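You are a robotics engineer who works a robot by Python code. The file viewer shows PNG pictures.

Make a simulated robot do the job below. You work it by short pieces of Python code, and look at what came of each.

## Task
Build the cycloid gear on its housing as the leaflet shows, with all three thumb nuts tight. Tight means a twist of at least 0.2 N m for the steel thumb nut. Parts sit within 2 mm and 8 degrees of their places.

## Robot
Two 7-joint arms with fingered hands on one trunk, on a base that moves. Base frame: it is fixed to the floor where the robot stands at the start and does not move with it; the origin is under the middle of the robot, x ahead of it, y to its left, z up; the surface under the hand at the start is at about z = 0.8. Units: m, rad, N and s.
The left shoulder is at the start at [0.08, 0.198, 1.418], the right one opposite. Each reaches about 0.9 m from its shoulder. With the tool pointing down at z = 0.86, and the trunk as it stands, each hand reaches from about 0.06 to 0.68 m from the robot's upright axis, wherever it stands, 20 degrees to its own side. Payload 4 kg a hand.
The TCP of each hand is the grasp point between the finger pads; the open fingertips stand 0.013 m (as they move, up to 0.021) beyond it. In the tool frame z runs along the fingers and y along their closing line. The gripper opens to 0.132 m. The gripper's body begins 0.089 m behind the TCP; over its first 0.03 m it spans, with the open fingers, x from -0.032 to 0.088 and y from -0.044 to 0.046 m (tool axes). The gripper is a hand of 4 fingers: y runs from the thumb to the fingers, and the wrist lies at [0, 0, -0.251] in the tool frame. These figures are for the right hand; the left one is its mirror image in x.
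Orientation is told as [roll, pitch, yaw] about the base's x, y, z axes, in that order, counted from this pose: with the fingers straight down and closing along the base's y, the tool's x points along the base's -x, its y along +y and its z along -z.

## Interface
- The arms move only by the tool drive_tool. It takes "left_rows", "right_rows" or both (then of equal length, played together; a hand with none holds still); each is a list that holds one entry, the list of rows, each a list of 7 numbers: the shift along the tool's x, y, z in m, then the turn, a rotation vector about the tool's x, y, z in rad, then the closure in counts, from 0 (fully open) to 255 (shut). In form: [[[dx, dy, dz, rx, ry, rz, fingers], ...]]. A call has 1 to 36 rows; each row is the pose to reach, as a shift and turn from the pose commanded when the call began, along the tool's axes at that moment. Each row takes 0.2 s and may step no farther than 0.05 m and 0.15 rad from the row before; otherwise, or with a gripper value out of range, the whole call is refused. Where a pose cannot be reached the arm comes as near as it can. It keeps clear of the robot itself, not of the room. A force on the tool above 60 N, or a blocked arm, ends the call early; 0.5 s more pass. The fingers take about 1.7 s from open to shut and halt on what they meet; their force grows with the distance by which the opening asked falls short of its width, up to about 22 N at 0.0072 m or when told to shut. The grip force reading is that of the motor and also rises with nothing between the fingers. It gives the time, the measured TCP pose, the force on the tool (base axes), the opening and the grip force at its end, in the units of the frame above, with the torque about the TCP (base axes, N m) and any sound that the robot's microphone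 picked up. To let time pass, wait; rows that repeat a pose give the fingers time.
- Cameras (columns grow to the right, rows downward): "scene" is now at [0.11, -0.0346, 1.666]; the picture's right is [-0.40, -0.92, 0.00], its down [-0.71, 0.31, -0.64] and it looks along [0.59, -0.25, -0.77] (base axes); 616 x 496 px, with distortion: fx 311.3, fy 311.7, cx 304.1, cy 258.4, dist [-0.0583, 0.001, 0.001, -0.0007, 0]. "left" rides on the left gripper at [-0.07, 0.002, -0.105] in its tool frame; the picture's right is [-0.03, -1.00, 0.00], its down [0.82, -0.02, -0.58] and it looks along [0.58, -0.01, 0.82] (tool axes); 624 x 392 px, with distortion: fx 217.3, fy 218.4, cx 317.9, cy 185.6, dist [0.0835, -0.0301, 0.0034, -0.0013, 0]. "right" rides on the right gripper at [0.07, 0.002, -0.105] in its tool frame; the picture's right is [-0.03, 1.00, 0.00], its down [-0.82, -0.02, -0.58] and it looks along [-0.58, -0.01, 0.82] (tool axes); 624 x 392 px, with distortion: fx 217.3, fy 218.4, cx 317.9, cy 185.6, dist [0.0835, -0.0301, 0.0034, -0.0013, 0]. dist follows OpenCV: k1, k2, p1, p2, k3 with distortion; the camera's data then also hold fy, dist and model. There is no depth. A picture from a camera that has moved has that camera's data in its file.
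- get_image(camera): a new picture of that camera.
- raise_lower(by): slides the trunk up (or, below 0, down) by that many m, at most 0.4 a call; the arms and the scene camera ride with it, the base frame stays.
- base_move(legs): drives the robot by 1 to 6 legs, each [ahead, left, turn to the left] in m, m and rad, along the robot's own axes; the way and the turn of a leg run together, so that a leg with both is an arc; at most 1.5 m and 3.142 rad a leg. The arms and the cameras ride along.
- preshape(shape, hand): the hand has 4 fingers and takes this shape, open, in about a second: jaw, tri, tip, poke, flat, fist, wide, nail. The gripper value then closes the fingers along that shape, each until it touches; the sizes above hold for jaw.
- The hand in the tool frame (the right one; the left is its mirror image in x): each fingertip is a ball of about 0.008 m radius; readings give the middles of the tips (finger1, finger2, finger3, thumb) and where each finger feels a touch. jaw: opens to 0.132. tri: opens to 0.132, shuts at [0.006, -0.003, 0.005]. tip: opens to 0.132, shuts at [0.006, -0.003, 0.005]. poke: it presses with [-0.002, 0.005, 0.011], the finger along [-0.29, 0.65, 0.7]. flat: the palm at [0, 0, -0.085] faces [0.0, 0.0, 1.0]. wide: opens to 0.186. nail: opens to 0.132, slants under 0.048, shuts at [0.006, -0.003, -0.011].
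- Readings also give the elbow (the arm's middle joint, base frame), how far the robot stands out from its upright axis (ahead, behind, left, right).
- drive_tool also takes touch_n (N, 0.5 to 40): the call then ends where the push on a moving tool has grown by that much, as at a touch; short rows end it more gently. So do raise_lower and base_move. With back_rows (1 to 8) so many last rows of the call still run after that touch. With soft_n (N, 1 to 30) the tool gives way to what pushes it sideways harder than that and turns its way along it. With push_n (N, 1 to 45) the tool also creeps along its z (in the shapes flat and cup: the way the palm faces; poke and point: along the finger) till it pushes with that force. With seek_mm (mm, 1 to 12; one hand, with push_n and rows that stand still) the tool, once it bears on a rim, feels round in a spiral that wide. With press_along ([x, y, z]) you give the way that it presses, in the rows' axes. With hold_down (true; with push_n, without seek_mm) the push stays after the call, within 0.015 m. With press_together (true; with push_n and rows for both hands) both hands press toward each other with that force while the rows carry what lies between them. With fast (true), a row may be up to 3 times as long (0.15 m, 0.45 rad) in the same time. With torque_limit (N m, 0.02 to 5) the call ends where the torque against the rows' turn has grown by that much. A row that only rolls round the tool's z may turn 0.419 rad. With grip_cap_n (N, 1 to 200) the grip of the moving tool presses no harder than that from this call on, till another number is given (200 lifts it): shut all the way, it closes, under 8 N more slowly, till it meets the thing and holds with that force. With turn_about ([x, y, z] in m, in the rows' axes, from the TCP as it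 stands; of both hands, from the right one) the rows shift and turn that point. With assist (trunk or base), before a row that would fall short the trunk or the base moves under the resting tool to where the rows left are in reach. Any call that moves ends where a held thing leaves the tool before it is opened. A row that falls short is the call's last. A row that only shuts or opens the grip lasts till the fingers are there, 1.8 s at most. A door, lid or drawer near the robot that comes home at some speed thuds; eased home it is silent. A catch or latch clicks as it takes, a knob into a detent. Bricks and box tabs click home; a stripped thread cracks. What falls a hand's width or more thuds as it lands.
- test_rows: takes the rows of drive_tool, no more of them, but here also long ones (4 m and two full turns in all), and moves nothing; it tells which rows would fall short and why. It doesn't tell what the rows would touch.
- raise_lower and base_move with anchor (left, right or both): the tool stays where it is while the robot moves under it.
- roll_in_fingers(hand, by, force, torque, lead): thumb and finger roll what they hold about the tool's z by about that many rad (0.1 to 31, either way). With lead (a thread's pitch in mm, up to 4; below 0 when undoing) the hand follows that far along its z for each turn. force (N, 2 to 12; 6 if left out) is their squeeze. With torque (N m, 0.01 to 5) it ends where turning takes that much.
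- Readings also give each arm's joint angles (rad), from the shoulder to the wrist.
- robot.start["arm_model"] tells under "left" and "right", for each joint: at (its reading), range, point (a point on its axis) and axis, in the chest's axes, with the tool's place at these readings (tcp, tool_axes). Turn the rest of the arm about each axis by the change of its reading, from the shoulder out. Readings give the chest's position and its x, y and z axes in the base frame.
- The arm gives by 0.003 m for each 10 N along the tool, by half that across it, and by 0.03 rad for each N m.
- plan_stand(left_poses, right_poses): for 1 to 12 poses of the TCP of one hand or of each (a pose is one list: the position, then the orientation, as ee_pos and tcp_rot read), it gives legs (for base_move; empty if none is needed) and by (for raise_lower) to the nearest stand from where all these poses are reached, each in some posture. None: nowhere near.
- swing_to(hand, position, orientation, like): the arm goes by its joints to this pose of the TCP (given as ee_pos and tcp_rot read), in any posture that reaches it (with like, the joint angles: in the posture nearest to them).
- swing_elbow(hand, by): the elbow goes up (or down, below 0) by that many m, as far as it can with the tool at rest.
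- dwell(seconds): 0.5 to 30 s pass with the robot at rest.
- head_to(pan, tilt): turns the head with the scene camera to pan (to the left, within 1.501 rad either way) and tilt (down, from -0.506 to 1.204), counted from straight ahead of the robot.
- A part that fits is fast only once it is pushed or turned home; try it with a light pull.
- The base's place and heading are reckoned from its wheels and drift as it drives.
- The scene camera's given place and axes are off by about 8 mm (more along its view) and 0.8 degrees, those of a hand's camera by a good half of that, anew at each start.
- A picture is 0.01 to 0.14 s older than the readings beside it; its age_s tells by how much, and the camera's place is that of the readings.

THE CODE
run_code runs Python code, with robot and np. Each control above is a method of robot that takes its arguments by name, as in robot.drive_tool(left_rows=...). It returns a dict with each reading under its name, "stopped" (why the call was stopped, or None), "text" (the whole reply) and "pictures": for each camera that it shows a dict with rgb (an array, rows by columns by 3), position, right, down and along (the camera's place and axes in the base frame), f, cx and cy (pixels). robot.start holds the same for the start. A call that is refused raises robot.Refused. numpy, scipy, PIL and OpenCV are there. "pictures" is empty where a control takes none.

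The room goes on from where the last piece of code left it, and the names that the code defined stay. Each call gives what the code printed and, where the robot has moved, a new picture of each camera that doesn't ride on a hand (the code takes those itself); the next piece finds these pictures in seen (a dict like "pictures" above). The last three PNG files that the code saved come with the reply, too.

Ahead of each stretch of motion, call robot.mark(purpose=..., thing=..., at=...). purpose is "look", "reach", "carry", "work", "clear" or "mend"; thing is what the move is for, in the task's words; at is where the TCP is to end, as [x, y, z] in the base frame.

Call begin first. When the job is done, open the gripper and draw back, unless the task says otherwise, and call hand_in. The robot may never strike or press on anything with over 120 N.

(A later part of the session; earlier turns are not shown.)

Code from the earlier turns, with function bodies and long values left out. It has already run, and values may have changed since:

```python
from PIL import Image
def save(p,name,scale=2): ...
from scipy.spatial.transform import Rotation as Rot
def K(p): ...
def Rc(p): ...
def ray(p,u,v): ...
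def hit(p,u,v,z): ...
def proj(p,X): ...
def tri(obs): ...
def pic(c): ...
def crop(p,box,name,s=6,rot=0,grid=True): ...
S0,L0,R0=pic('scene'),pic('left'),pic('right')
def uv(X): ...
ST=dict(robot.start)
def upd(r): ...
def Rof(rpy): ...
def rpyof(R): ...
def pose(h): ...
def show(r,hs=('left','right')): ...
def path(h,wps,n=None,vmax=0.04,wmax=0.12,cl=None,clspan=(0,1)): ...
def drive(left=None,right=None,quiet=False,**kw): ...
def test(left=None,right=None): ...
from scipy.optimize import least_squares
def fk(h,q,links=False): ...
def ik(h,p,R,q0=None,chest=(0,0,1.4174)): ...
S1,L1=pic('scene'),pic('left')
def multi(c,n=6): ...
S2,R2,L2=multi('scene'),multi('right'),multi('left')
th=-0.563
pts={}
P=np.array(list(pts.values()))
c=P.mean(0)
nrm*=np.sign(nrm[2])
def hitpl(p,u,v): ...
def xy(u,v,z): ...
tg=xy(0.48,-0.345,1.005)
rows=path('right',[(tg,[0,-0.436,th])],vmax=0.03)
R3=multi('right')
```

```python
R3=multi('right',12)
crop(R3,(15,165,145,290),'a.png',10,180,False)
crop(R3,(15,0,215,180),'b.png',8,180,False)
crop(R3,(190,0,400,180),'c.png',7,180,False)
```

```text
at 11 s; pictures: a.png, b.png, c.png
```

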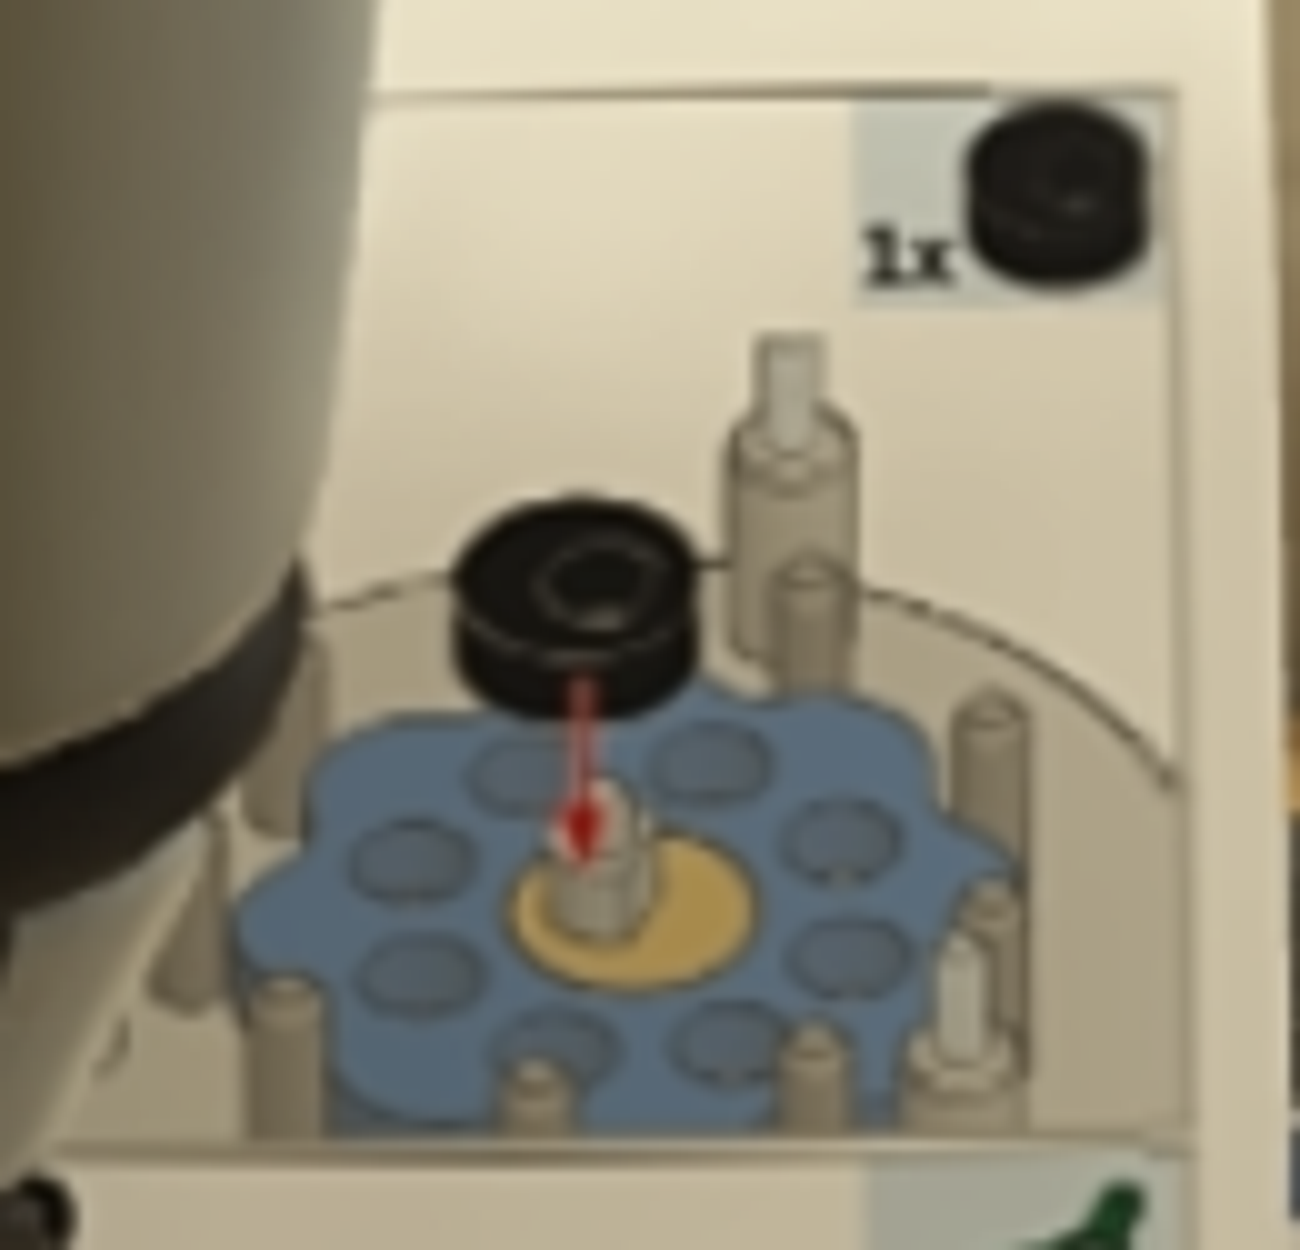

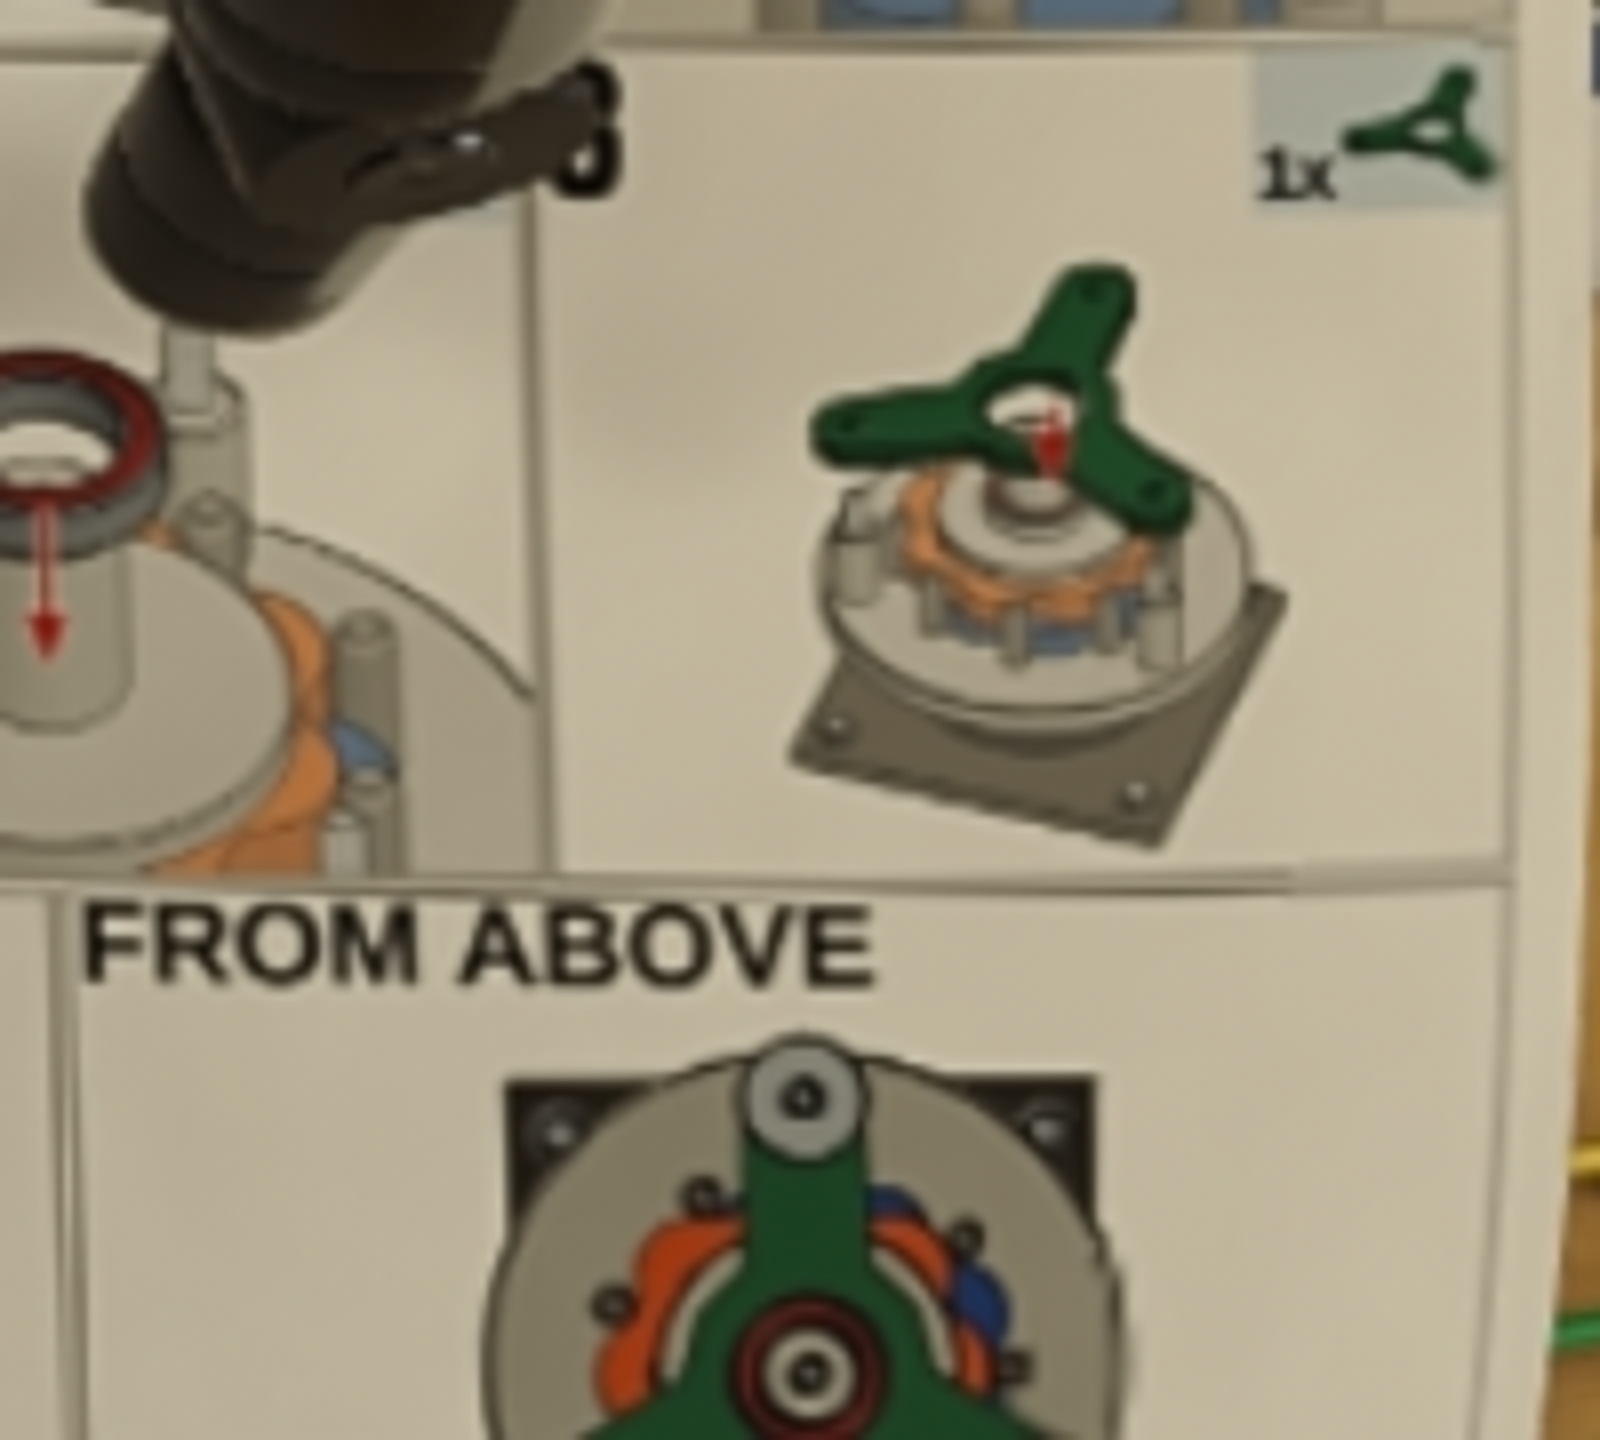

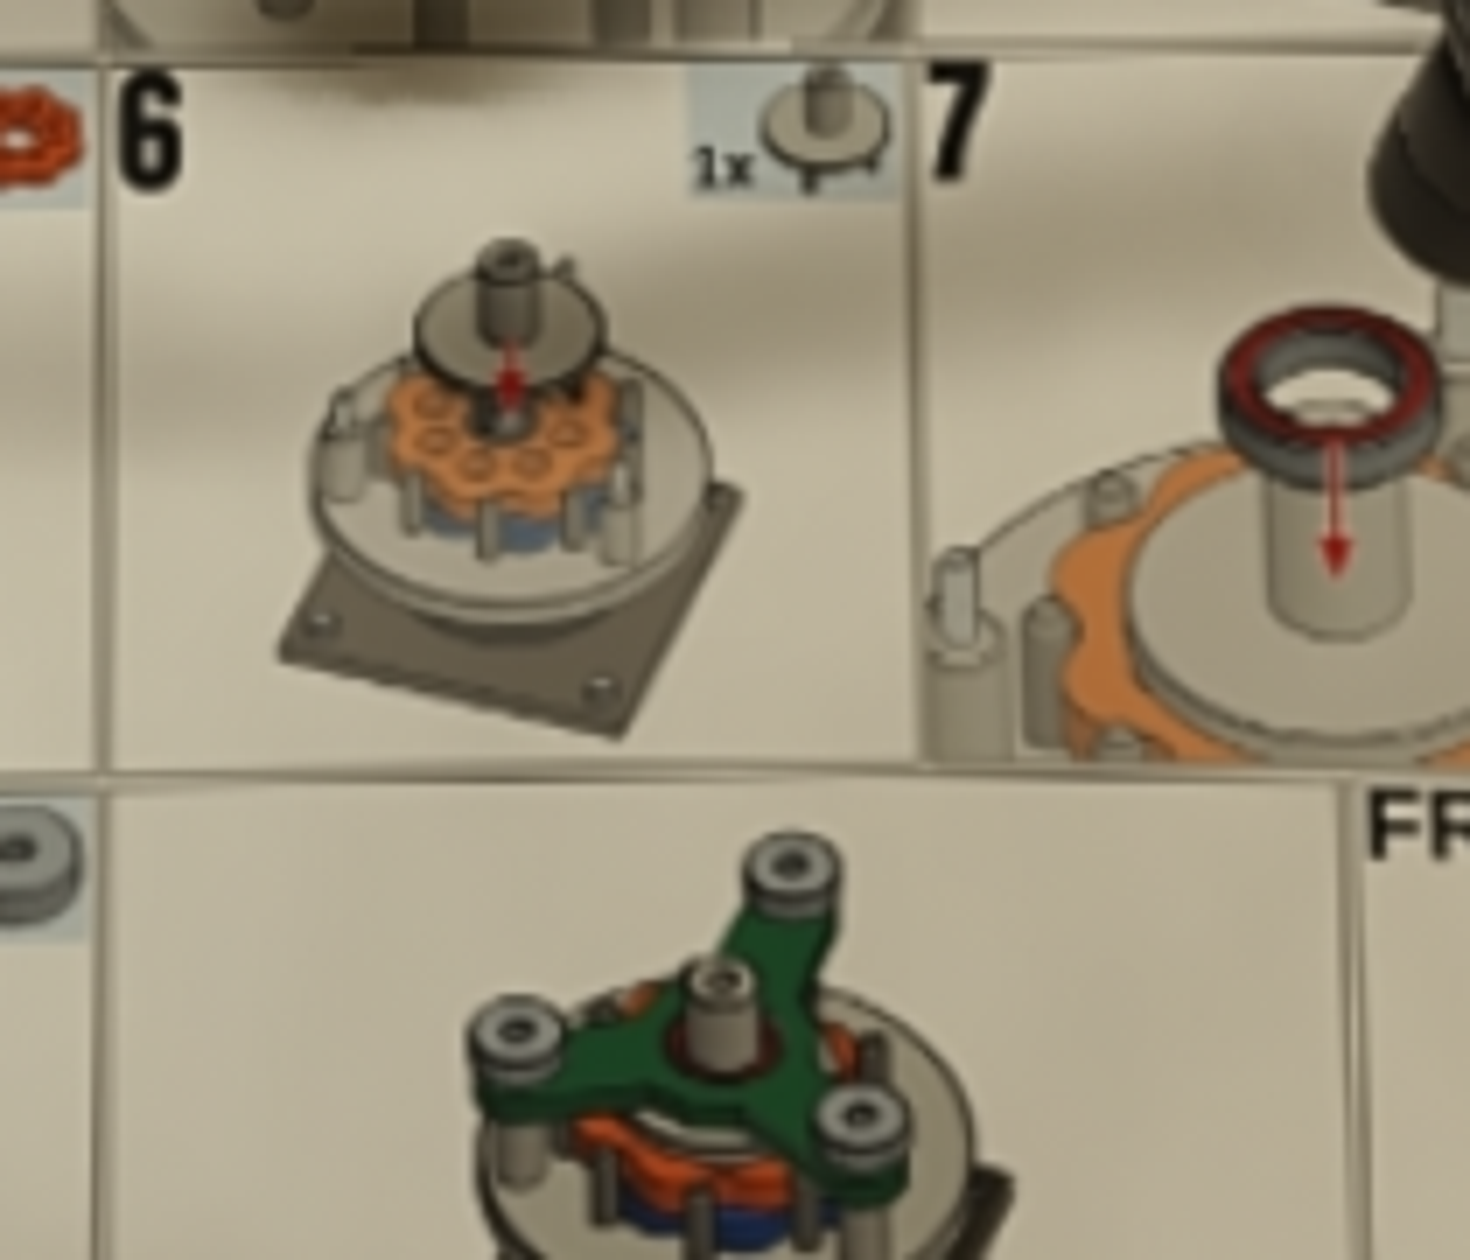

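```python
YL=th+np.pi
def P(u,v,z,yaw=YL,pitch=0): return [*map(float,xy(u,v,z)),0,pitch,float(yaw)]
ps=[P(0.595,0.0,0.85),P(0.595,0.0,0.95),P(0.592,0.388,0.81),P(0.567,0.504,0.81),P(0.99,0.526,0.81),P(0.99,0.455,0.81),P(0.92,0.369,0.84),P(0.65,0.22,0.81)]
r=robot.plan_stand(left_poses=ps);print(r['text'])
r=robot.plan_stand(left_poses=[ps[i] for i in (0,1,2,3,7)]);print(r['text'])
print(ST['stands out'])
crop(R0,(270,140,400,270),'a.png',10,180,False)
crop(S2,(180,300,250,375),'b.png',14)
```

```text
legs: [[0.375, 0.375, 0.0], [0.0, 0.0, -0.524]]
by: -0.1
legs: [[0.15, 0.075, 0.0]]
by: -0.1
[0.529, 0.275, 0.445, 0.389]
at 11 s; pictures: scene, a.png, b.png
```

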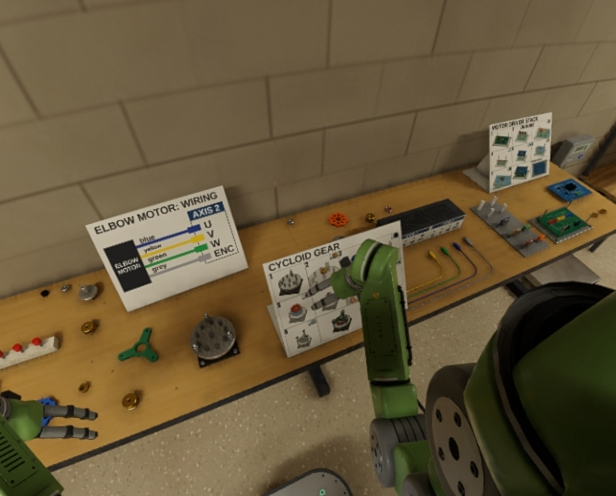

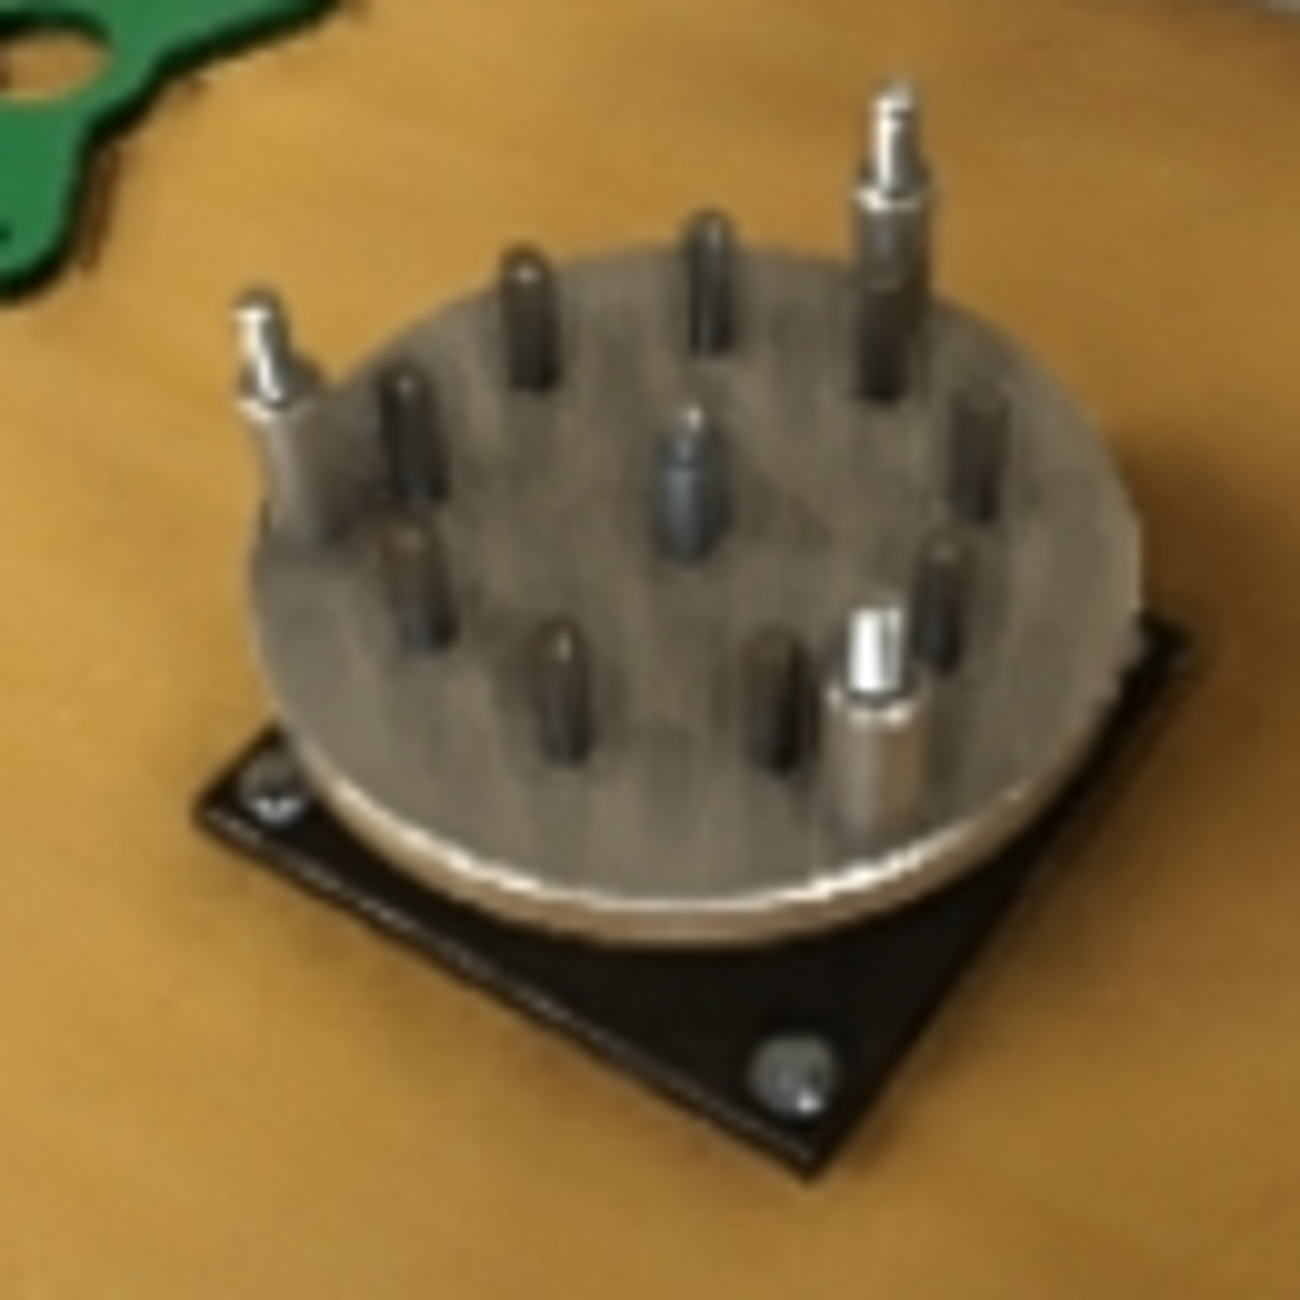

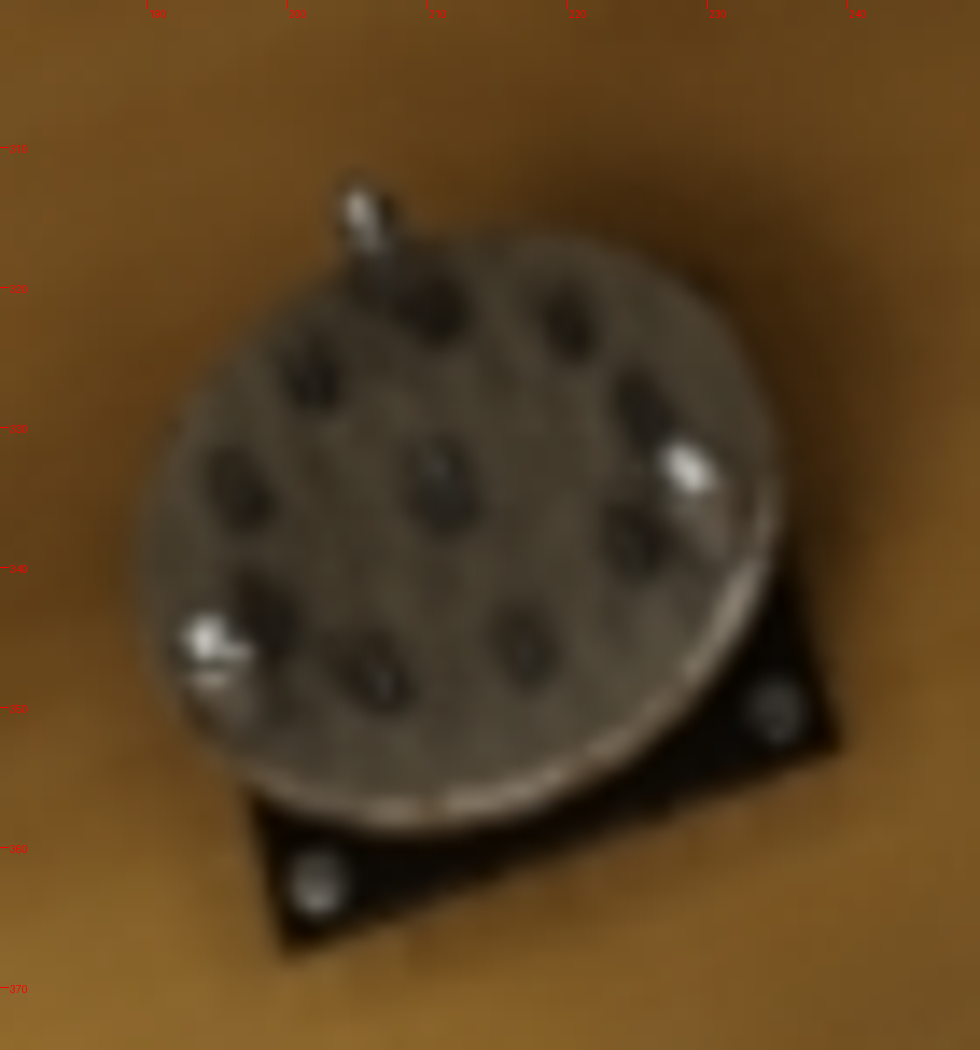

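```python
def unrot(box,s,pts): return {k:(box[2]-x/s-.5,box[3]-y/s-.5) for k,(x,y) in pts.items()}
o0=unrot((270,140,400,270),10,{('pt',0):(945,545),('pb',0):(935,655),('pt',1):(982,400),('pb',1):(972,505),('pb',2):(880,385),('pt',3):(710,222),('pb',3):(710,340),('pt',4):(525,260),('pb',4):(535,375),('pt',5):(403,378),('pb',5):(420,490),('pt',6):(410,530),('pb',6):(428,635),('pt',7):(560,635),('pb',7):(567,745),('pt',8):(778,640),('pb',8):(780,750),('ct',0):(690,430),('cb',0):(688,540),('st',0):(897,90),('ss',0):(892,190),('st',1):(255,300),('ss',1):(275,395),('st',2):(877,605),('ss',2):(877,695),('bc',2):(195,810),('bc',3):(815,1165),('bc',0):(1200,635)})
def hpt(key,D):
    t,i=key
    if t in('pt','pb'): a=np.radians(40*i);return np.array([D['R']*np.cos(a),D['R']*np.sin(a),D['hp'] if t=='pt' else 0])
    if t in('ct','cb'): return np.array([0,0,D['hc'] if t=='ct' else 0])
    if t in('st','ss','sb'): a=np.radians(90+120*i);return np.array([D['Rs']*np.cos(a),D['Rs']*np.sin(a),{'st':D['hs'],'ss':D['hsh'],'sb':0}[t]])
    if t=='bc': a=np.radians(45+90*i);return np.array([D['b']*2**.5*np.cos(a),D['b']*2**.5*np.sin(a),-D['hb']])
def Rz(a): return Rot.from_euler('z',a).as_matrix()
names=['R','hp','hc','Rs','hs','hsh','b','hb']
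def res(x):
    D=dict(zip(names,x[3:]));c=np.array([x[0],x[1],0.806+D['hb']])
    return np.concatenate([proj(R0,c+Rz(x[2])@hpt(k,D))[0]-np.array(v) for k,v in o0.items()])
s=least_squares(res,[0.49,-0.31,th-np.pi/2,0.04,0.02,0.02,0.055,0.045,0.03,0.06,0.03])
print(s.x[:3],s.x[2]+np.pi/2,uv([*s.x[:2],0]),dict(zip(names,s.x[3:].round(4))),np.std(s.fun))
```

```text
[ 0.4855 -0.3053 -2.1614] -0.590646974670566 [0.5735 0.001  0.    ] {'R': np.float64(0.0423), 'hp': np.float64(0.0224), 'hc': np.float64(0.0213), 'Rs': np.float64(0.0568), 'hs': np.float64(0.0417), 'hsh': np.float64(0.0247), 'b': np.float64(0.0597), 'hb': np.float64(0.044)} 0.32346219902049345
at 11 s; pictures: none, as the robot has not moved
```

```python
def base_uv():
    b=ST['robot x, y, heading'];q=uv([b[0],b[1],0]);return np.array([q[0],q[1],b[2]-th])
def leg_to(u,v,dh=0):
    b=base_uv();w=dh-b[2];d=Rz(-b[2])[:2,:2]@np.array([u-b[0],v-b[1]])
    if abs(w)>1e-4:
        V=np.array([[np.sin(w),-(1-np.cos(w))],[1-np.cos(w),np.sin(w)]])/w;d=np.linalg.solve(V,d)
    return [float(d[0]),float(d[1]),float(w)]
b=base_uv();print(b)
tg=xy(b[0]+0.33,b[1]-0.20,0.90)
rows=path('right',[(xy(0.40,-0.30,0.98),[0,-0.25,th+0.2]),(tg,[0,0,th+0.5])])
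t=robot.test_rows(right_rows=[rows])['text'];print(t)
if 'every row' in t:
    robot.mark(purpose='clear',thing='leaflet',at=list(tg))
    r=drive(right=rows)
    robot.mark(purpose='reach',thing='brass eccentric',at=list(xy(0.49,0.46,1.03)))
    lg=leg_to(0.08,0.10,0);lg[2]=0;print(lg)
    r=upd(robot.base_move(legs=[lg]));show(r)
    r=upd(robot.preshape(shape='nail',hand='left'));print(r['text'])
    L4,R4=multi('left'),multi('right')
    crop(L4,(0,0,624,392),'a.png',2,180,False);crop(R4,(0,0,624,392),'b.png',2,180,False)
```

```text
[-0.0236 -0.0379  0.002 ]
every row is in reach
right fingertips at the last pose, as now bent (base frame): [[0.118, -0.29, 0.896], [0.154, -0.292, 0.896], [0.145, -0.44, 0.896], [0.109, -0.438, 0.896]]
t 12.7 stopped: None base [-0.0402, -0.0194, -0.563]
  right [0.1321, -0.3645, 0.8996] [0.0, 0.003, -0.057] F [0.4, 0.5, -0.3] T [-0.01, -0.04, 0.02] w 0.1318 g 0.1 q [0.01, -0.644, 0.668, 1.731, 2.372, 2.189, 0.283]
  | right joints allow a turn about the tool's z of: [2.793, -3.491]
[0.1036411651943865, 0.1378615280760263, 0]
t 14.8 stopped: None base [0.1261, 0.0397, -0.57]
  left [0.6581, 0.1298, 1.0324] [0.007, 0.0, 2.532] F [0.1, -0.3, -0.7] T [0.0, 0.0, -0.01] w 0.132 g 0.1 q [0.476, -0.517, 1.326, 1.171, 2.072, 2.615, -0.023]
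  right [0.2971, -0.3043, 0.8999] [0.001, 0.003, -0.057] F [-0.2, 0.6, -0.1] T [0.01, 0.01, 0.0] w 0.1318 g 0.0 q [0.01, -0.641, 0.667, 1.728, 2.374, 2.187, 0.284]
time: 15.7
left_ee_pos: [0.6571, 0.1294, 1.0327]
left_tcp_rot: [0.004, 0.002, 2.534]
left_force: [0.1, 0.1, 0.4]
left_ft_torque: [0.02, 0.03, -0.01]
left_width: 0.132
left_grip_force: 0.1
left_shape: nail
left_fingertips: [[-0.0176, 0.0748, 0.0046], [0.0176, 0.0735, 0.0051], [0.0179, -0.0739, 0.0048], [-0.0171, -0.074, 0.0052]]
left_joint angles: [0.476, -0.517, 1.326, 1.171, 2.072, 2.615, -0.023]
left_elbow: [0.3634, 0.1559, 1.1991]
right_ee_pos: [0.2944, -0.3051, 0.8999]
right_tcp_rot: [0.001, 0.001, -0.057]
right_force: [-0.1, 0.2, 0.5]
right_ft_torque: [0.02, -0.02, 0.03]
right_width: 0.1318
right_grip_force: 0.1
right_shape: jaw
right_fingertips: [[0.017, 0.0743, 0.0047], [-0.0182, 0.0738, 0.0051], [-0.018, -0.0749, 0.005], [0.0178, -0.0731, 0.0048]]
right_joint angles: [0.01, -0.641, 0.667, 1.728, 2.375, 2.187, 0.284]
right_elbow: [0.0368, -0.1399, 1.1283]
trunk travel left (down, up): [-0.842, -0.002]
robot x, y, heading: [0.1258, 0.0396, -0.571]
stands out: [0.448, 0.275, 0.445, 0.285]
chest position: [0.1275, 0.0394, 1.4316]
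chest axes: [[0.8439, -0.5366, -0.0009], [0.5366, 0.8439, -0.0002], [0.0009, -0.0003, 1.0]]
head pan, tilt: [-0.408, 0.876]
at 16 s; pictures: scene, a.png, b.png
```

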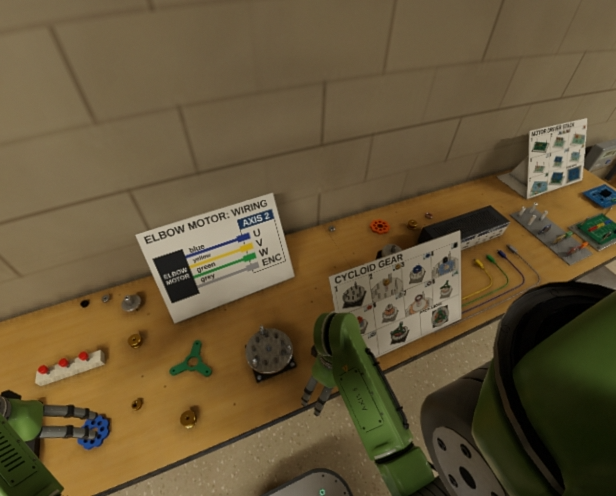

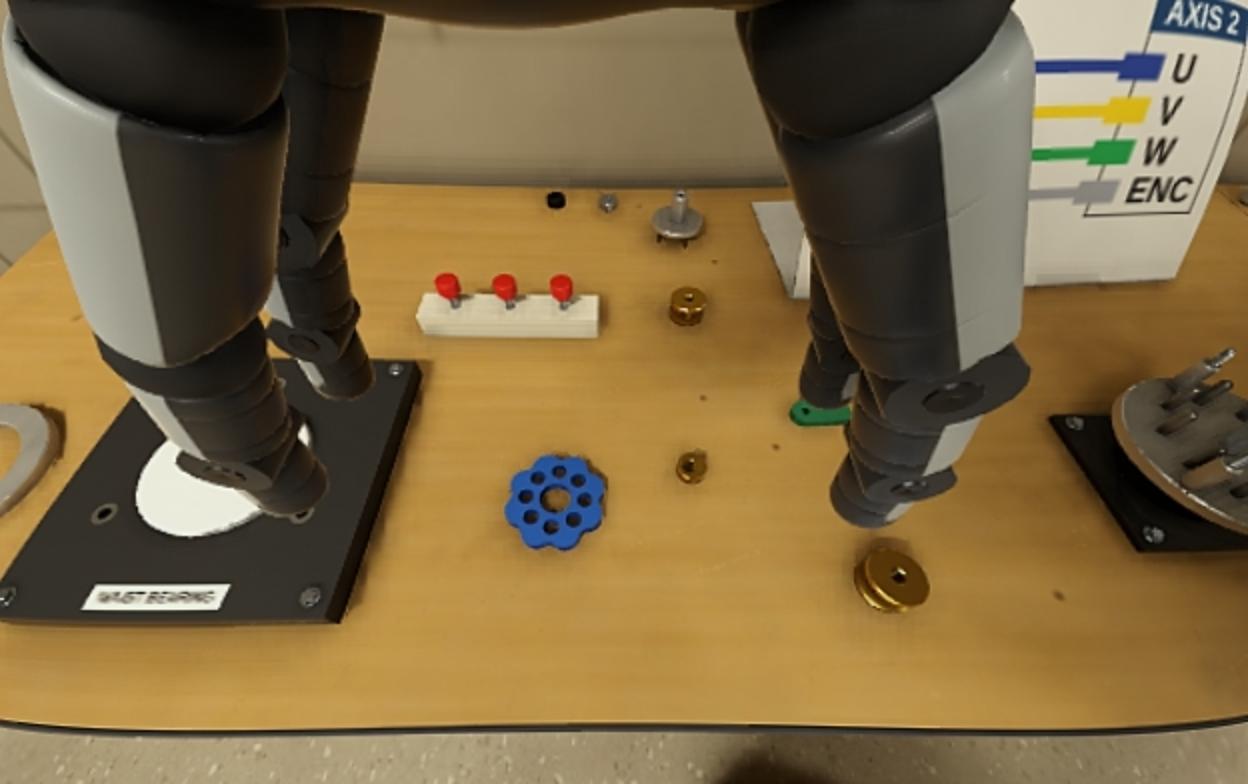

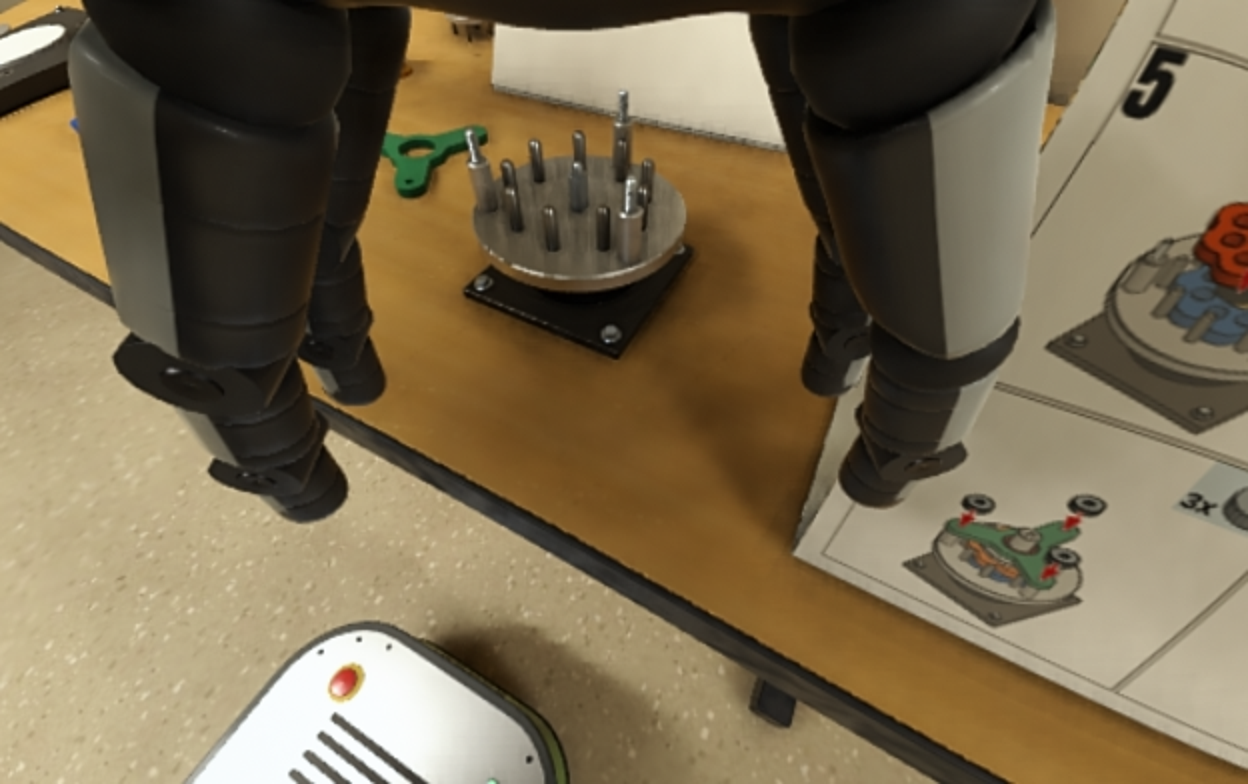

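```python
from PIL import ImageDraw
# nominal camera in tool frame
CAM={}
for h,p in (('left',L0),('right',R0)):
    t=np.array(robot.start[h+'_ee_pos']);R=Rof(robot.start[h+'_tcp_rot'])
    CAM[h]=(R.T@(p['position']-t),R.T@Rc(p));print(h,CAM[h])
def toolpose(h,p):
    R=Rc(p)@CAM[h][1].T;U,_,Vt=np.linalg.svd(R);R=U@Vt
    return p['position']-R@CAM[h][0],R
print(toolpose('left',L4)[0],rpyof(toolpose('left',L4)[1]),toolpose('right',R4)[0],rpyof(toolpose('right',R4)[1]))
def overlay(p,box,name,s,curves=(),points=(),rot=180,gain=1.0,gamma=1.0):
    a=np.clip(255*(p['rgb']*gain/255.)**gamma,0,255).astype(np.uint8)
    im=Image.fromarray(a).crop(box); im=im.resize((im.width*s,im.height*s),Image.BICUBIC)
    d=ImageDraw.Draw(im)
    T=lambda q:((q[0]-box[0]+.5)*s,(q[1]-box[1]+.5)*s)
    for c in curves:
        col=(255,0,0)
        if isinstance(c,tuple): c,col=c
        d.line([T(q) for q in proj(p,c)],fill=col,width=1)
    for X in points:
        x,y=T(proj(p,X)[0]);d.line([x-5,y,x+5,y],fill=(0,255,255));d.line([x,y-5,x,y+5],fill=(0,255,255))
    if rot: im=im.rotate(rot,expand=True)
    im.save(name)
def circ(c,r,n=None,N=48):
    a=np.linspace(0,2*np.pi,N+1)
    if n is None: e1,e2=np.array([1.,0,0]),np.array([0,1.,0])
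    else:
        n=n/np.linalg.norm(n);e1=np.cross(n,[0.3,0.5,0.1]);e1/=np.linalg.norm(e1);e2=np.cross(n,e1)
    return np.array(c)+r*(np.outer(np.cos(a),e1)+np.outer(np.sin(a),e2))
def tipcurves(h,p,tips=None):
    t,R=toolpose(h,p);out=[]
    for f in (tips or ST[h+'_fingertips']):
        c=t+R@np.array(f);out.append(circ(c,0.008,c-p['position']))
    return out
overlay(L4,(160,110,510,230),'a.png',4,tipcurves('left',L4),gamma=0.7)
overlay(R4,(160,110,510,230),'b.png',4,tipcurves('right',R4),gamma=0.7)
crop(R4,(270,205,400,355),'c.png',9,180,False)
```

```text
left (array([-0.07  ,  0.0012, -0.1063]), array([[-0.0249,  0.8171,  0.576 ],
       [-0.9997, -0.0205, -0.0142],
       [ 0.0003, -0.5762,  0.8173]]))
right (array([ 0.0714,  0.0001, -0.1041]), array([[-0.0252, -0.815 , -0.5788],
       [ 0.9997, -0.0204, -0.0148],
       [ 0.0002, -0.5791,  0.8153]]))
[0.6575 0.1278 1.0319] [0.0025 0.0044 2.5318] [ 0.2955 -0.3029  0.8995] [ 0.0026  0.0035 -0.0579]
at 16 s; pictures: a.png, b.png, c.png
```

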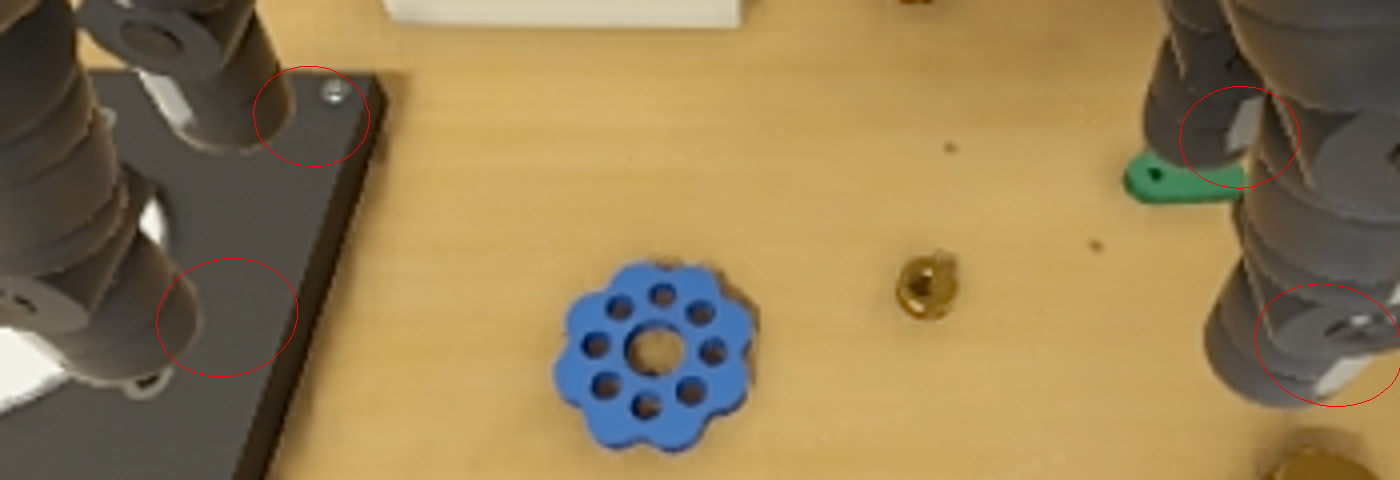

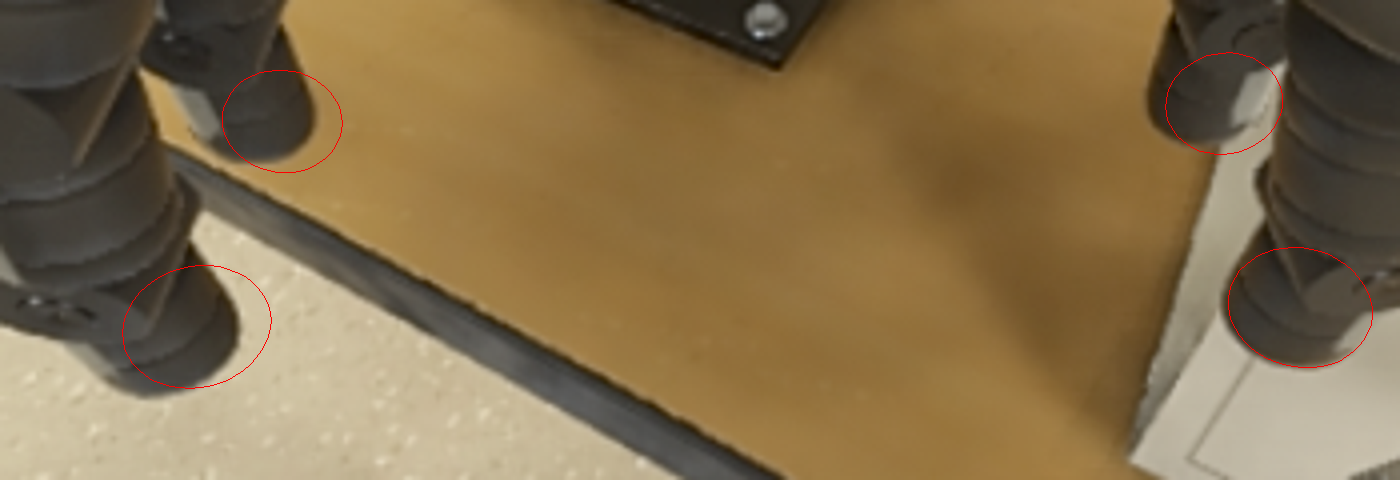

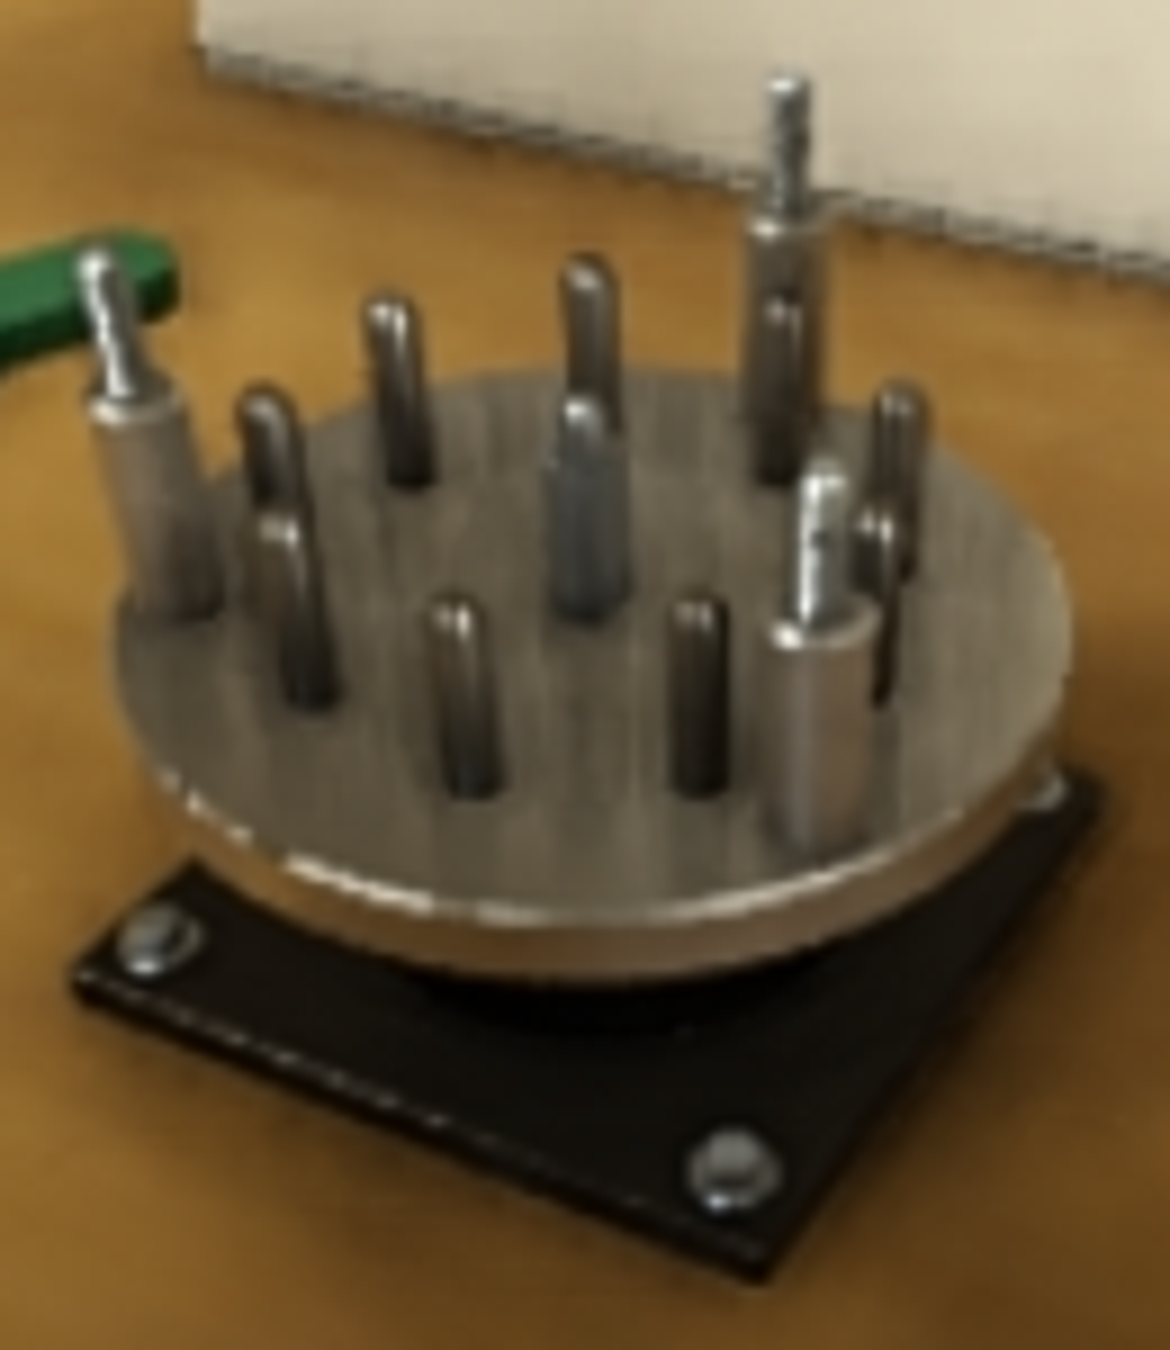

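```python
for p in (L1,L2,L4): print(p['position'],p['along'],p['right'])
for p in (R0,R2,R4): print(p['position'],p['along'],p['right'])
r=robot.get_image(camera='left');print(r['text'],r['taken'])
r=robot.test_rows(left_rows=[[[0,0,0.01,0,0,0,189]]]);print(r.keys(),r['text'])
crop(L4,(262,140,296,176),'a.png',30,180,False)
crop(L4,(315,112,378,172),'b.png',18,180,False)
```

```text
[0.3302 0.3613 1.1349] [ 0.5795 -0.0116 -0.8149] [ 0.0165  0.9998 -0.0025]
[0.4365 0.1082 1.1377] [ 0.4809 -0.3219 -0.8155] [ 0.5514  0.8341 -0.004 ]
[0.5992 0.1674 1.1379] [ 0.482  -0.3219 -0.8148] [ 0.5521  0.8338 -0.0028]
[ 0.2597 -0.3176  1.0904] [ 0.5772 -0.0156 -0.8164] [ 0.0252  0.9997 -0.0013]
[ 0.0136 -0.4251  1.0934] [ 0.4781 -0.3203 -0.8179] [0.5577 0.83   0.0009]
[ 0.2246 -0.299   1.0038] [ 0.5743 -0.046  -0.8173] [0.0829 0.9966 0.0023]
taken 
dict_keys(['stopped', 'text', 'every row is in reach', 'left fingertips at the last pose, as now bent (base frame)', 'pictures']) every row is in reach
left fingertips at the last pose, as now bent (base frame): [[0.6, 0.079, 1.019], [0.629, 0.058, 1.019], [0.714, 0.179, 1.018], [0.685, 0.2, 1.018]]
at 16 s; pictures: scene, a.png, b.png
```

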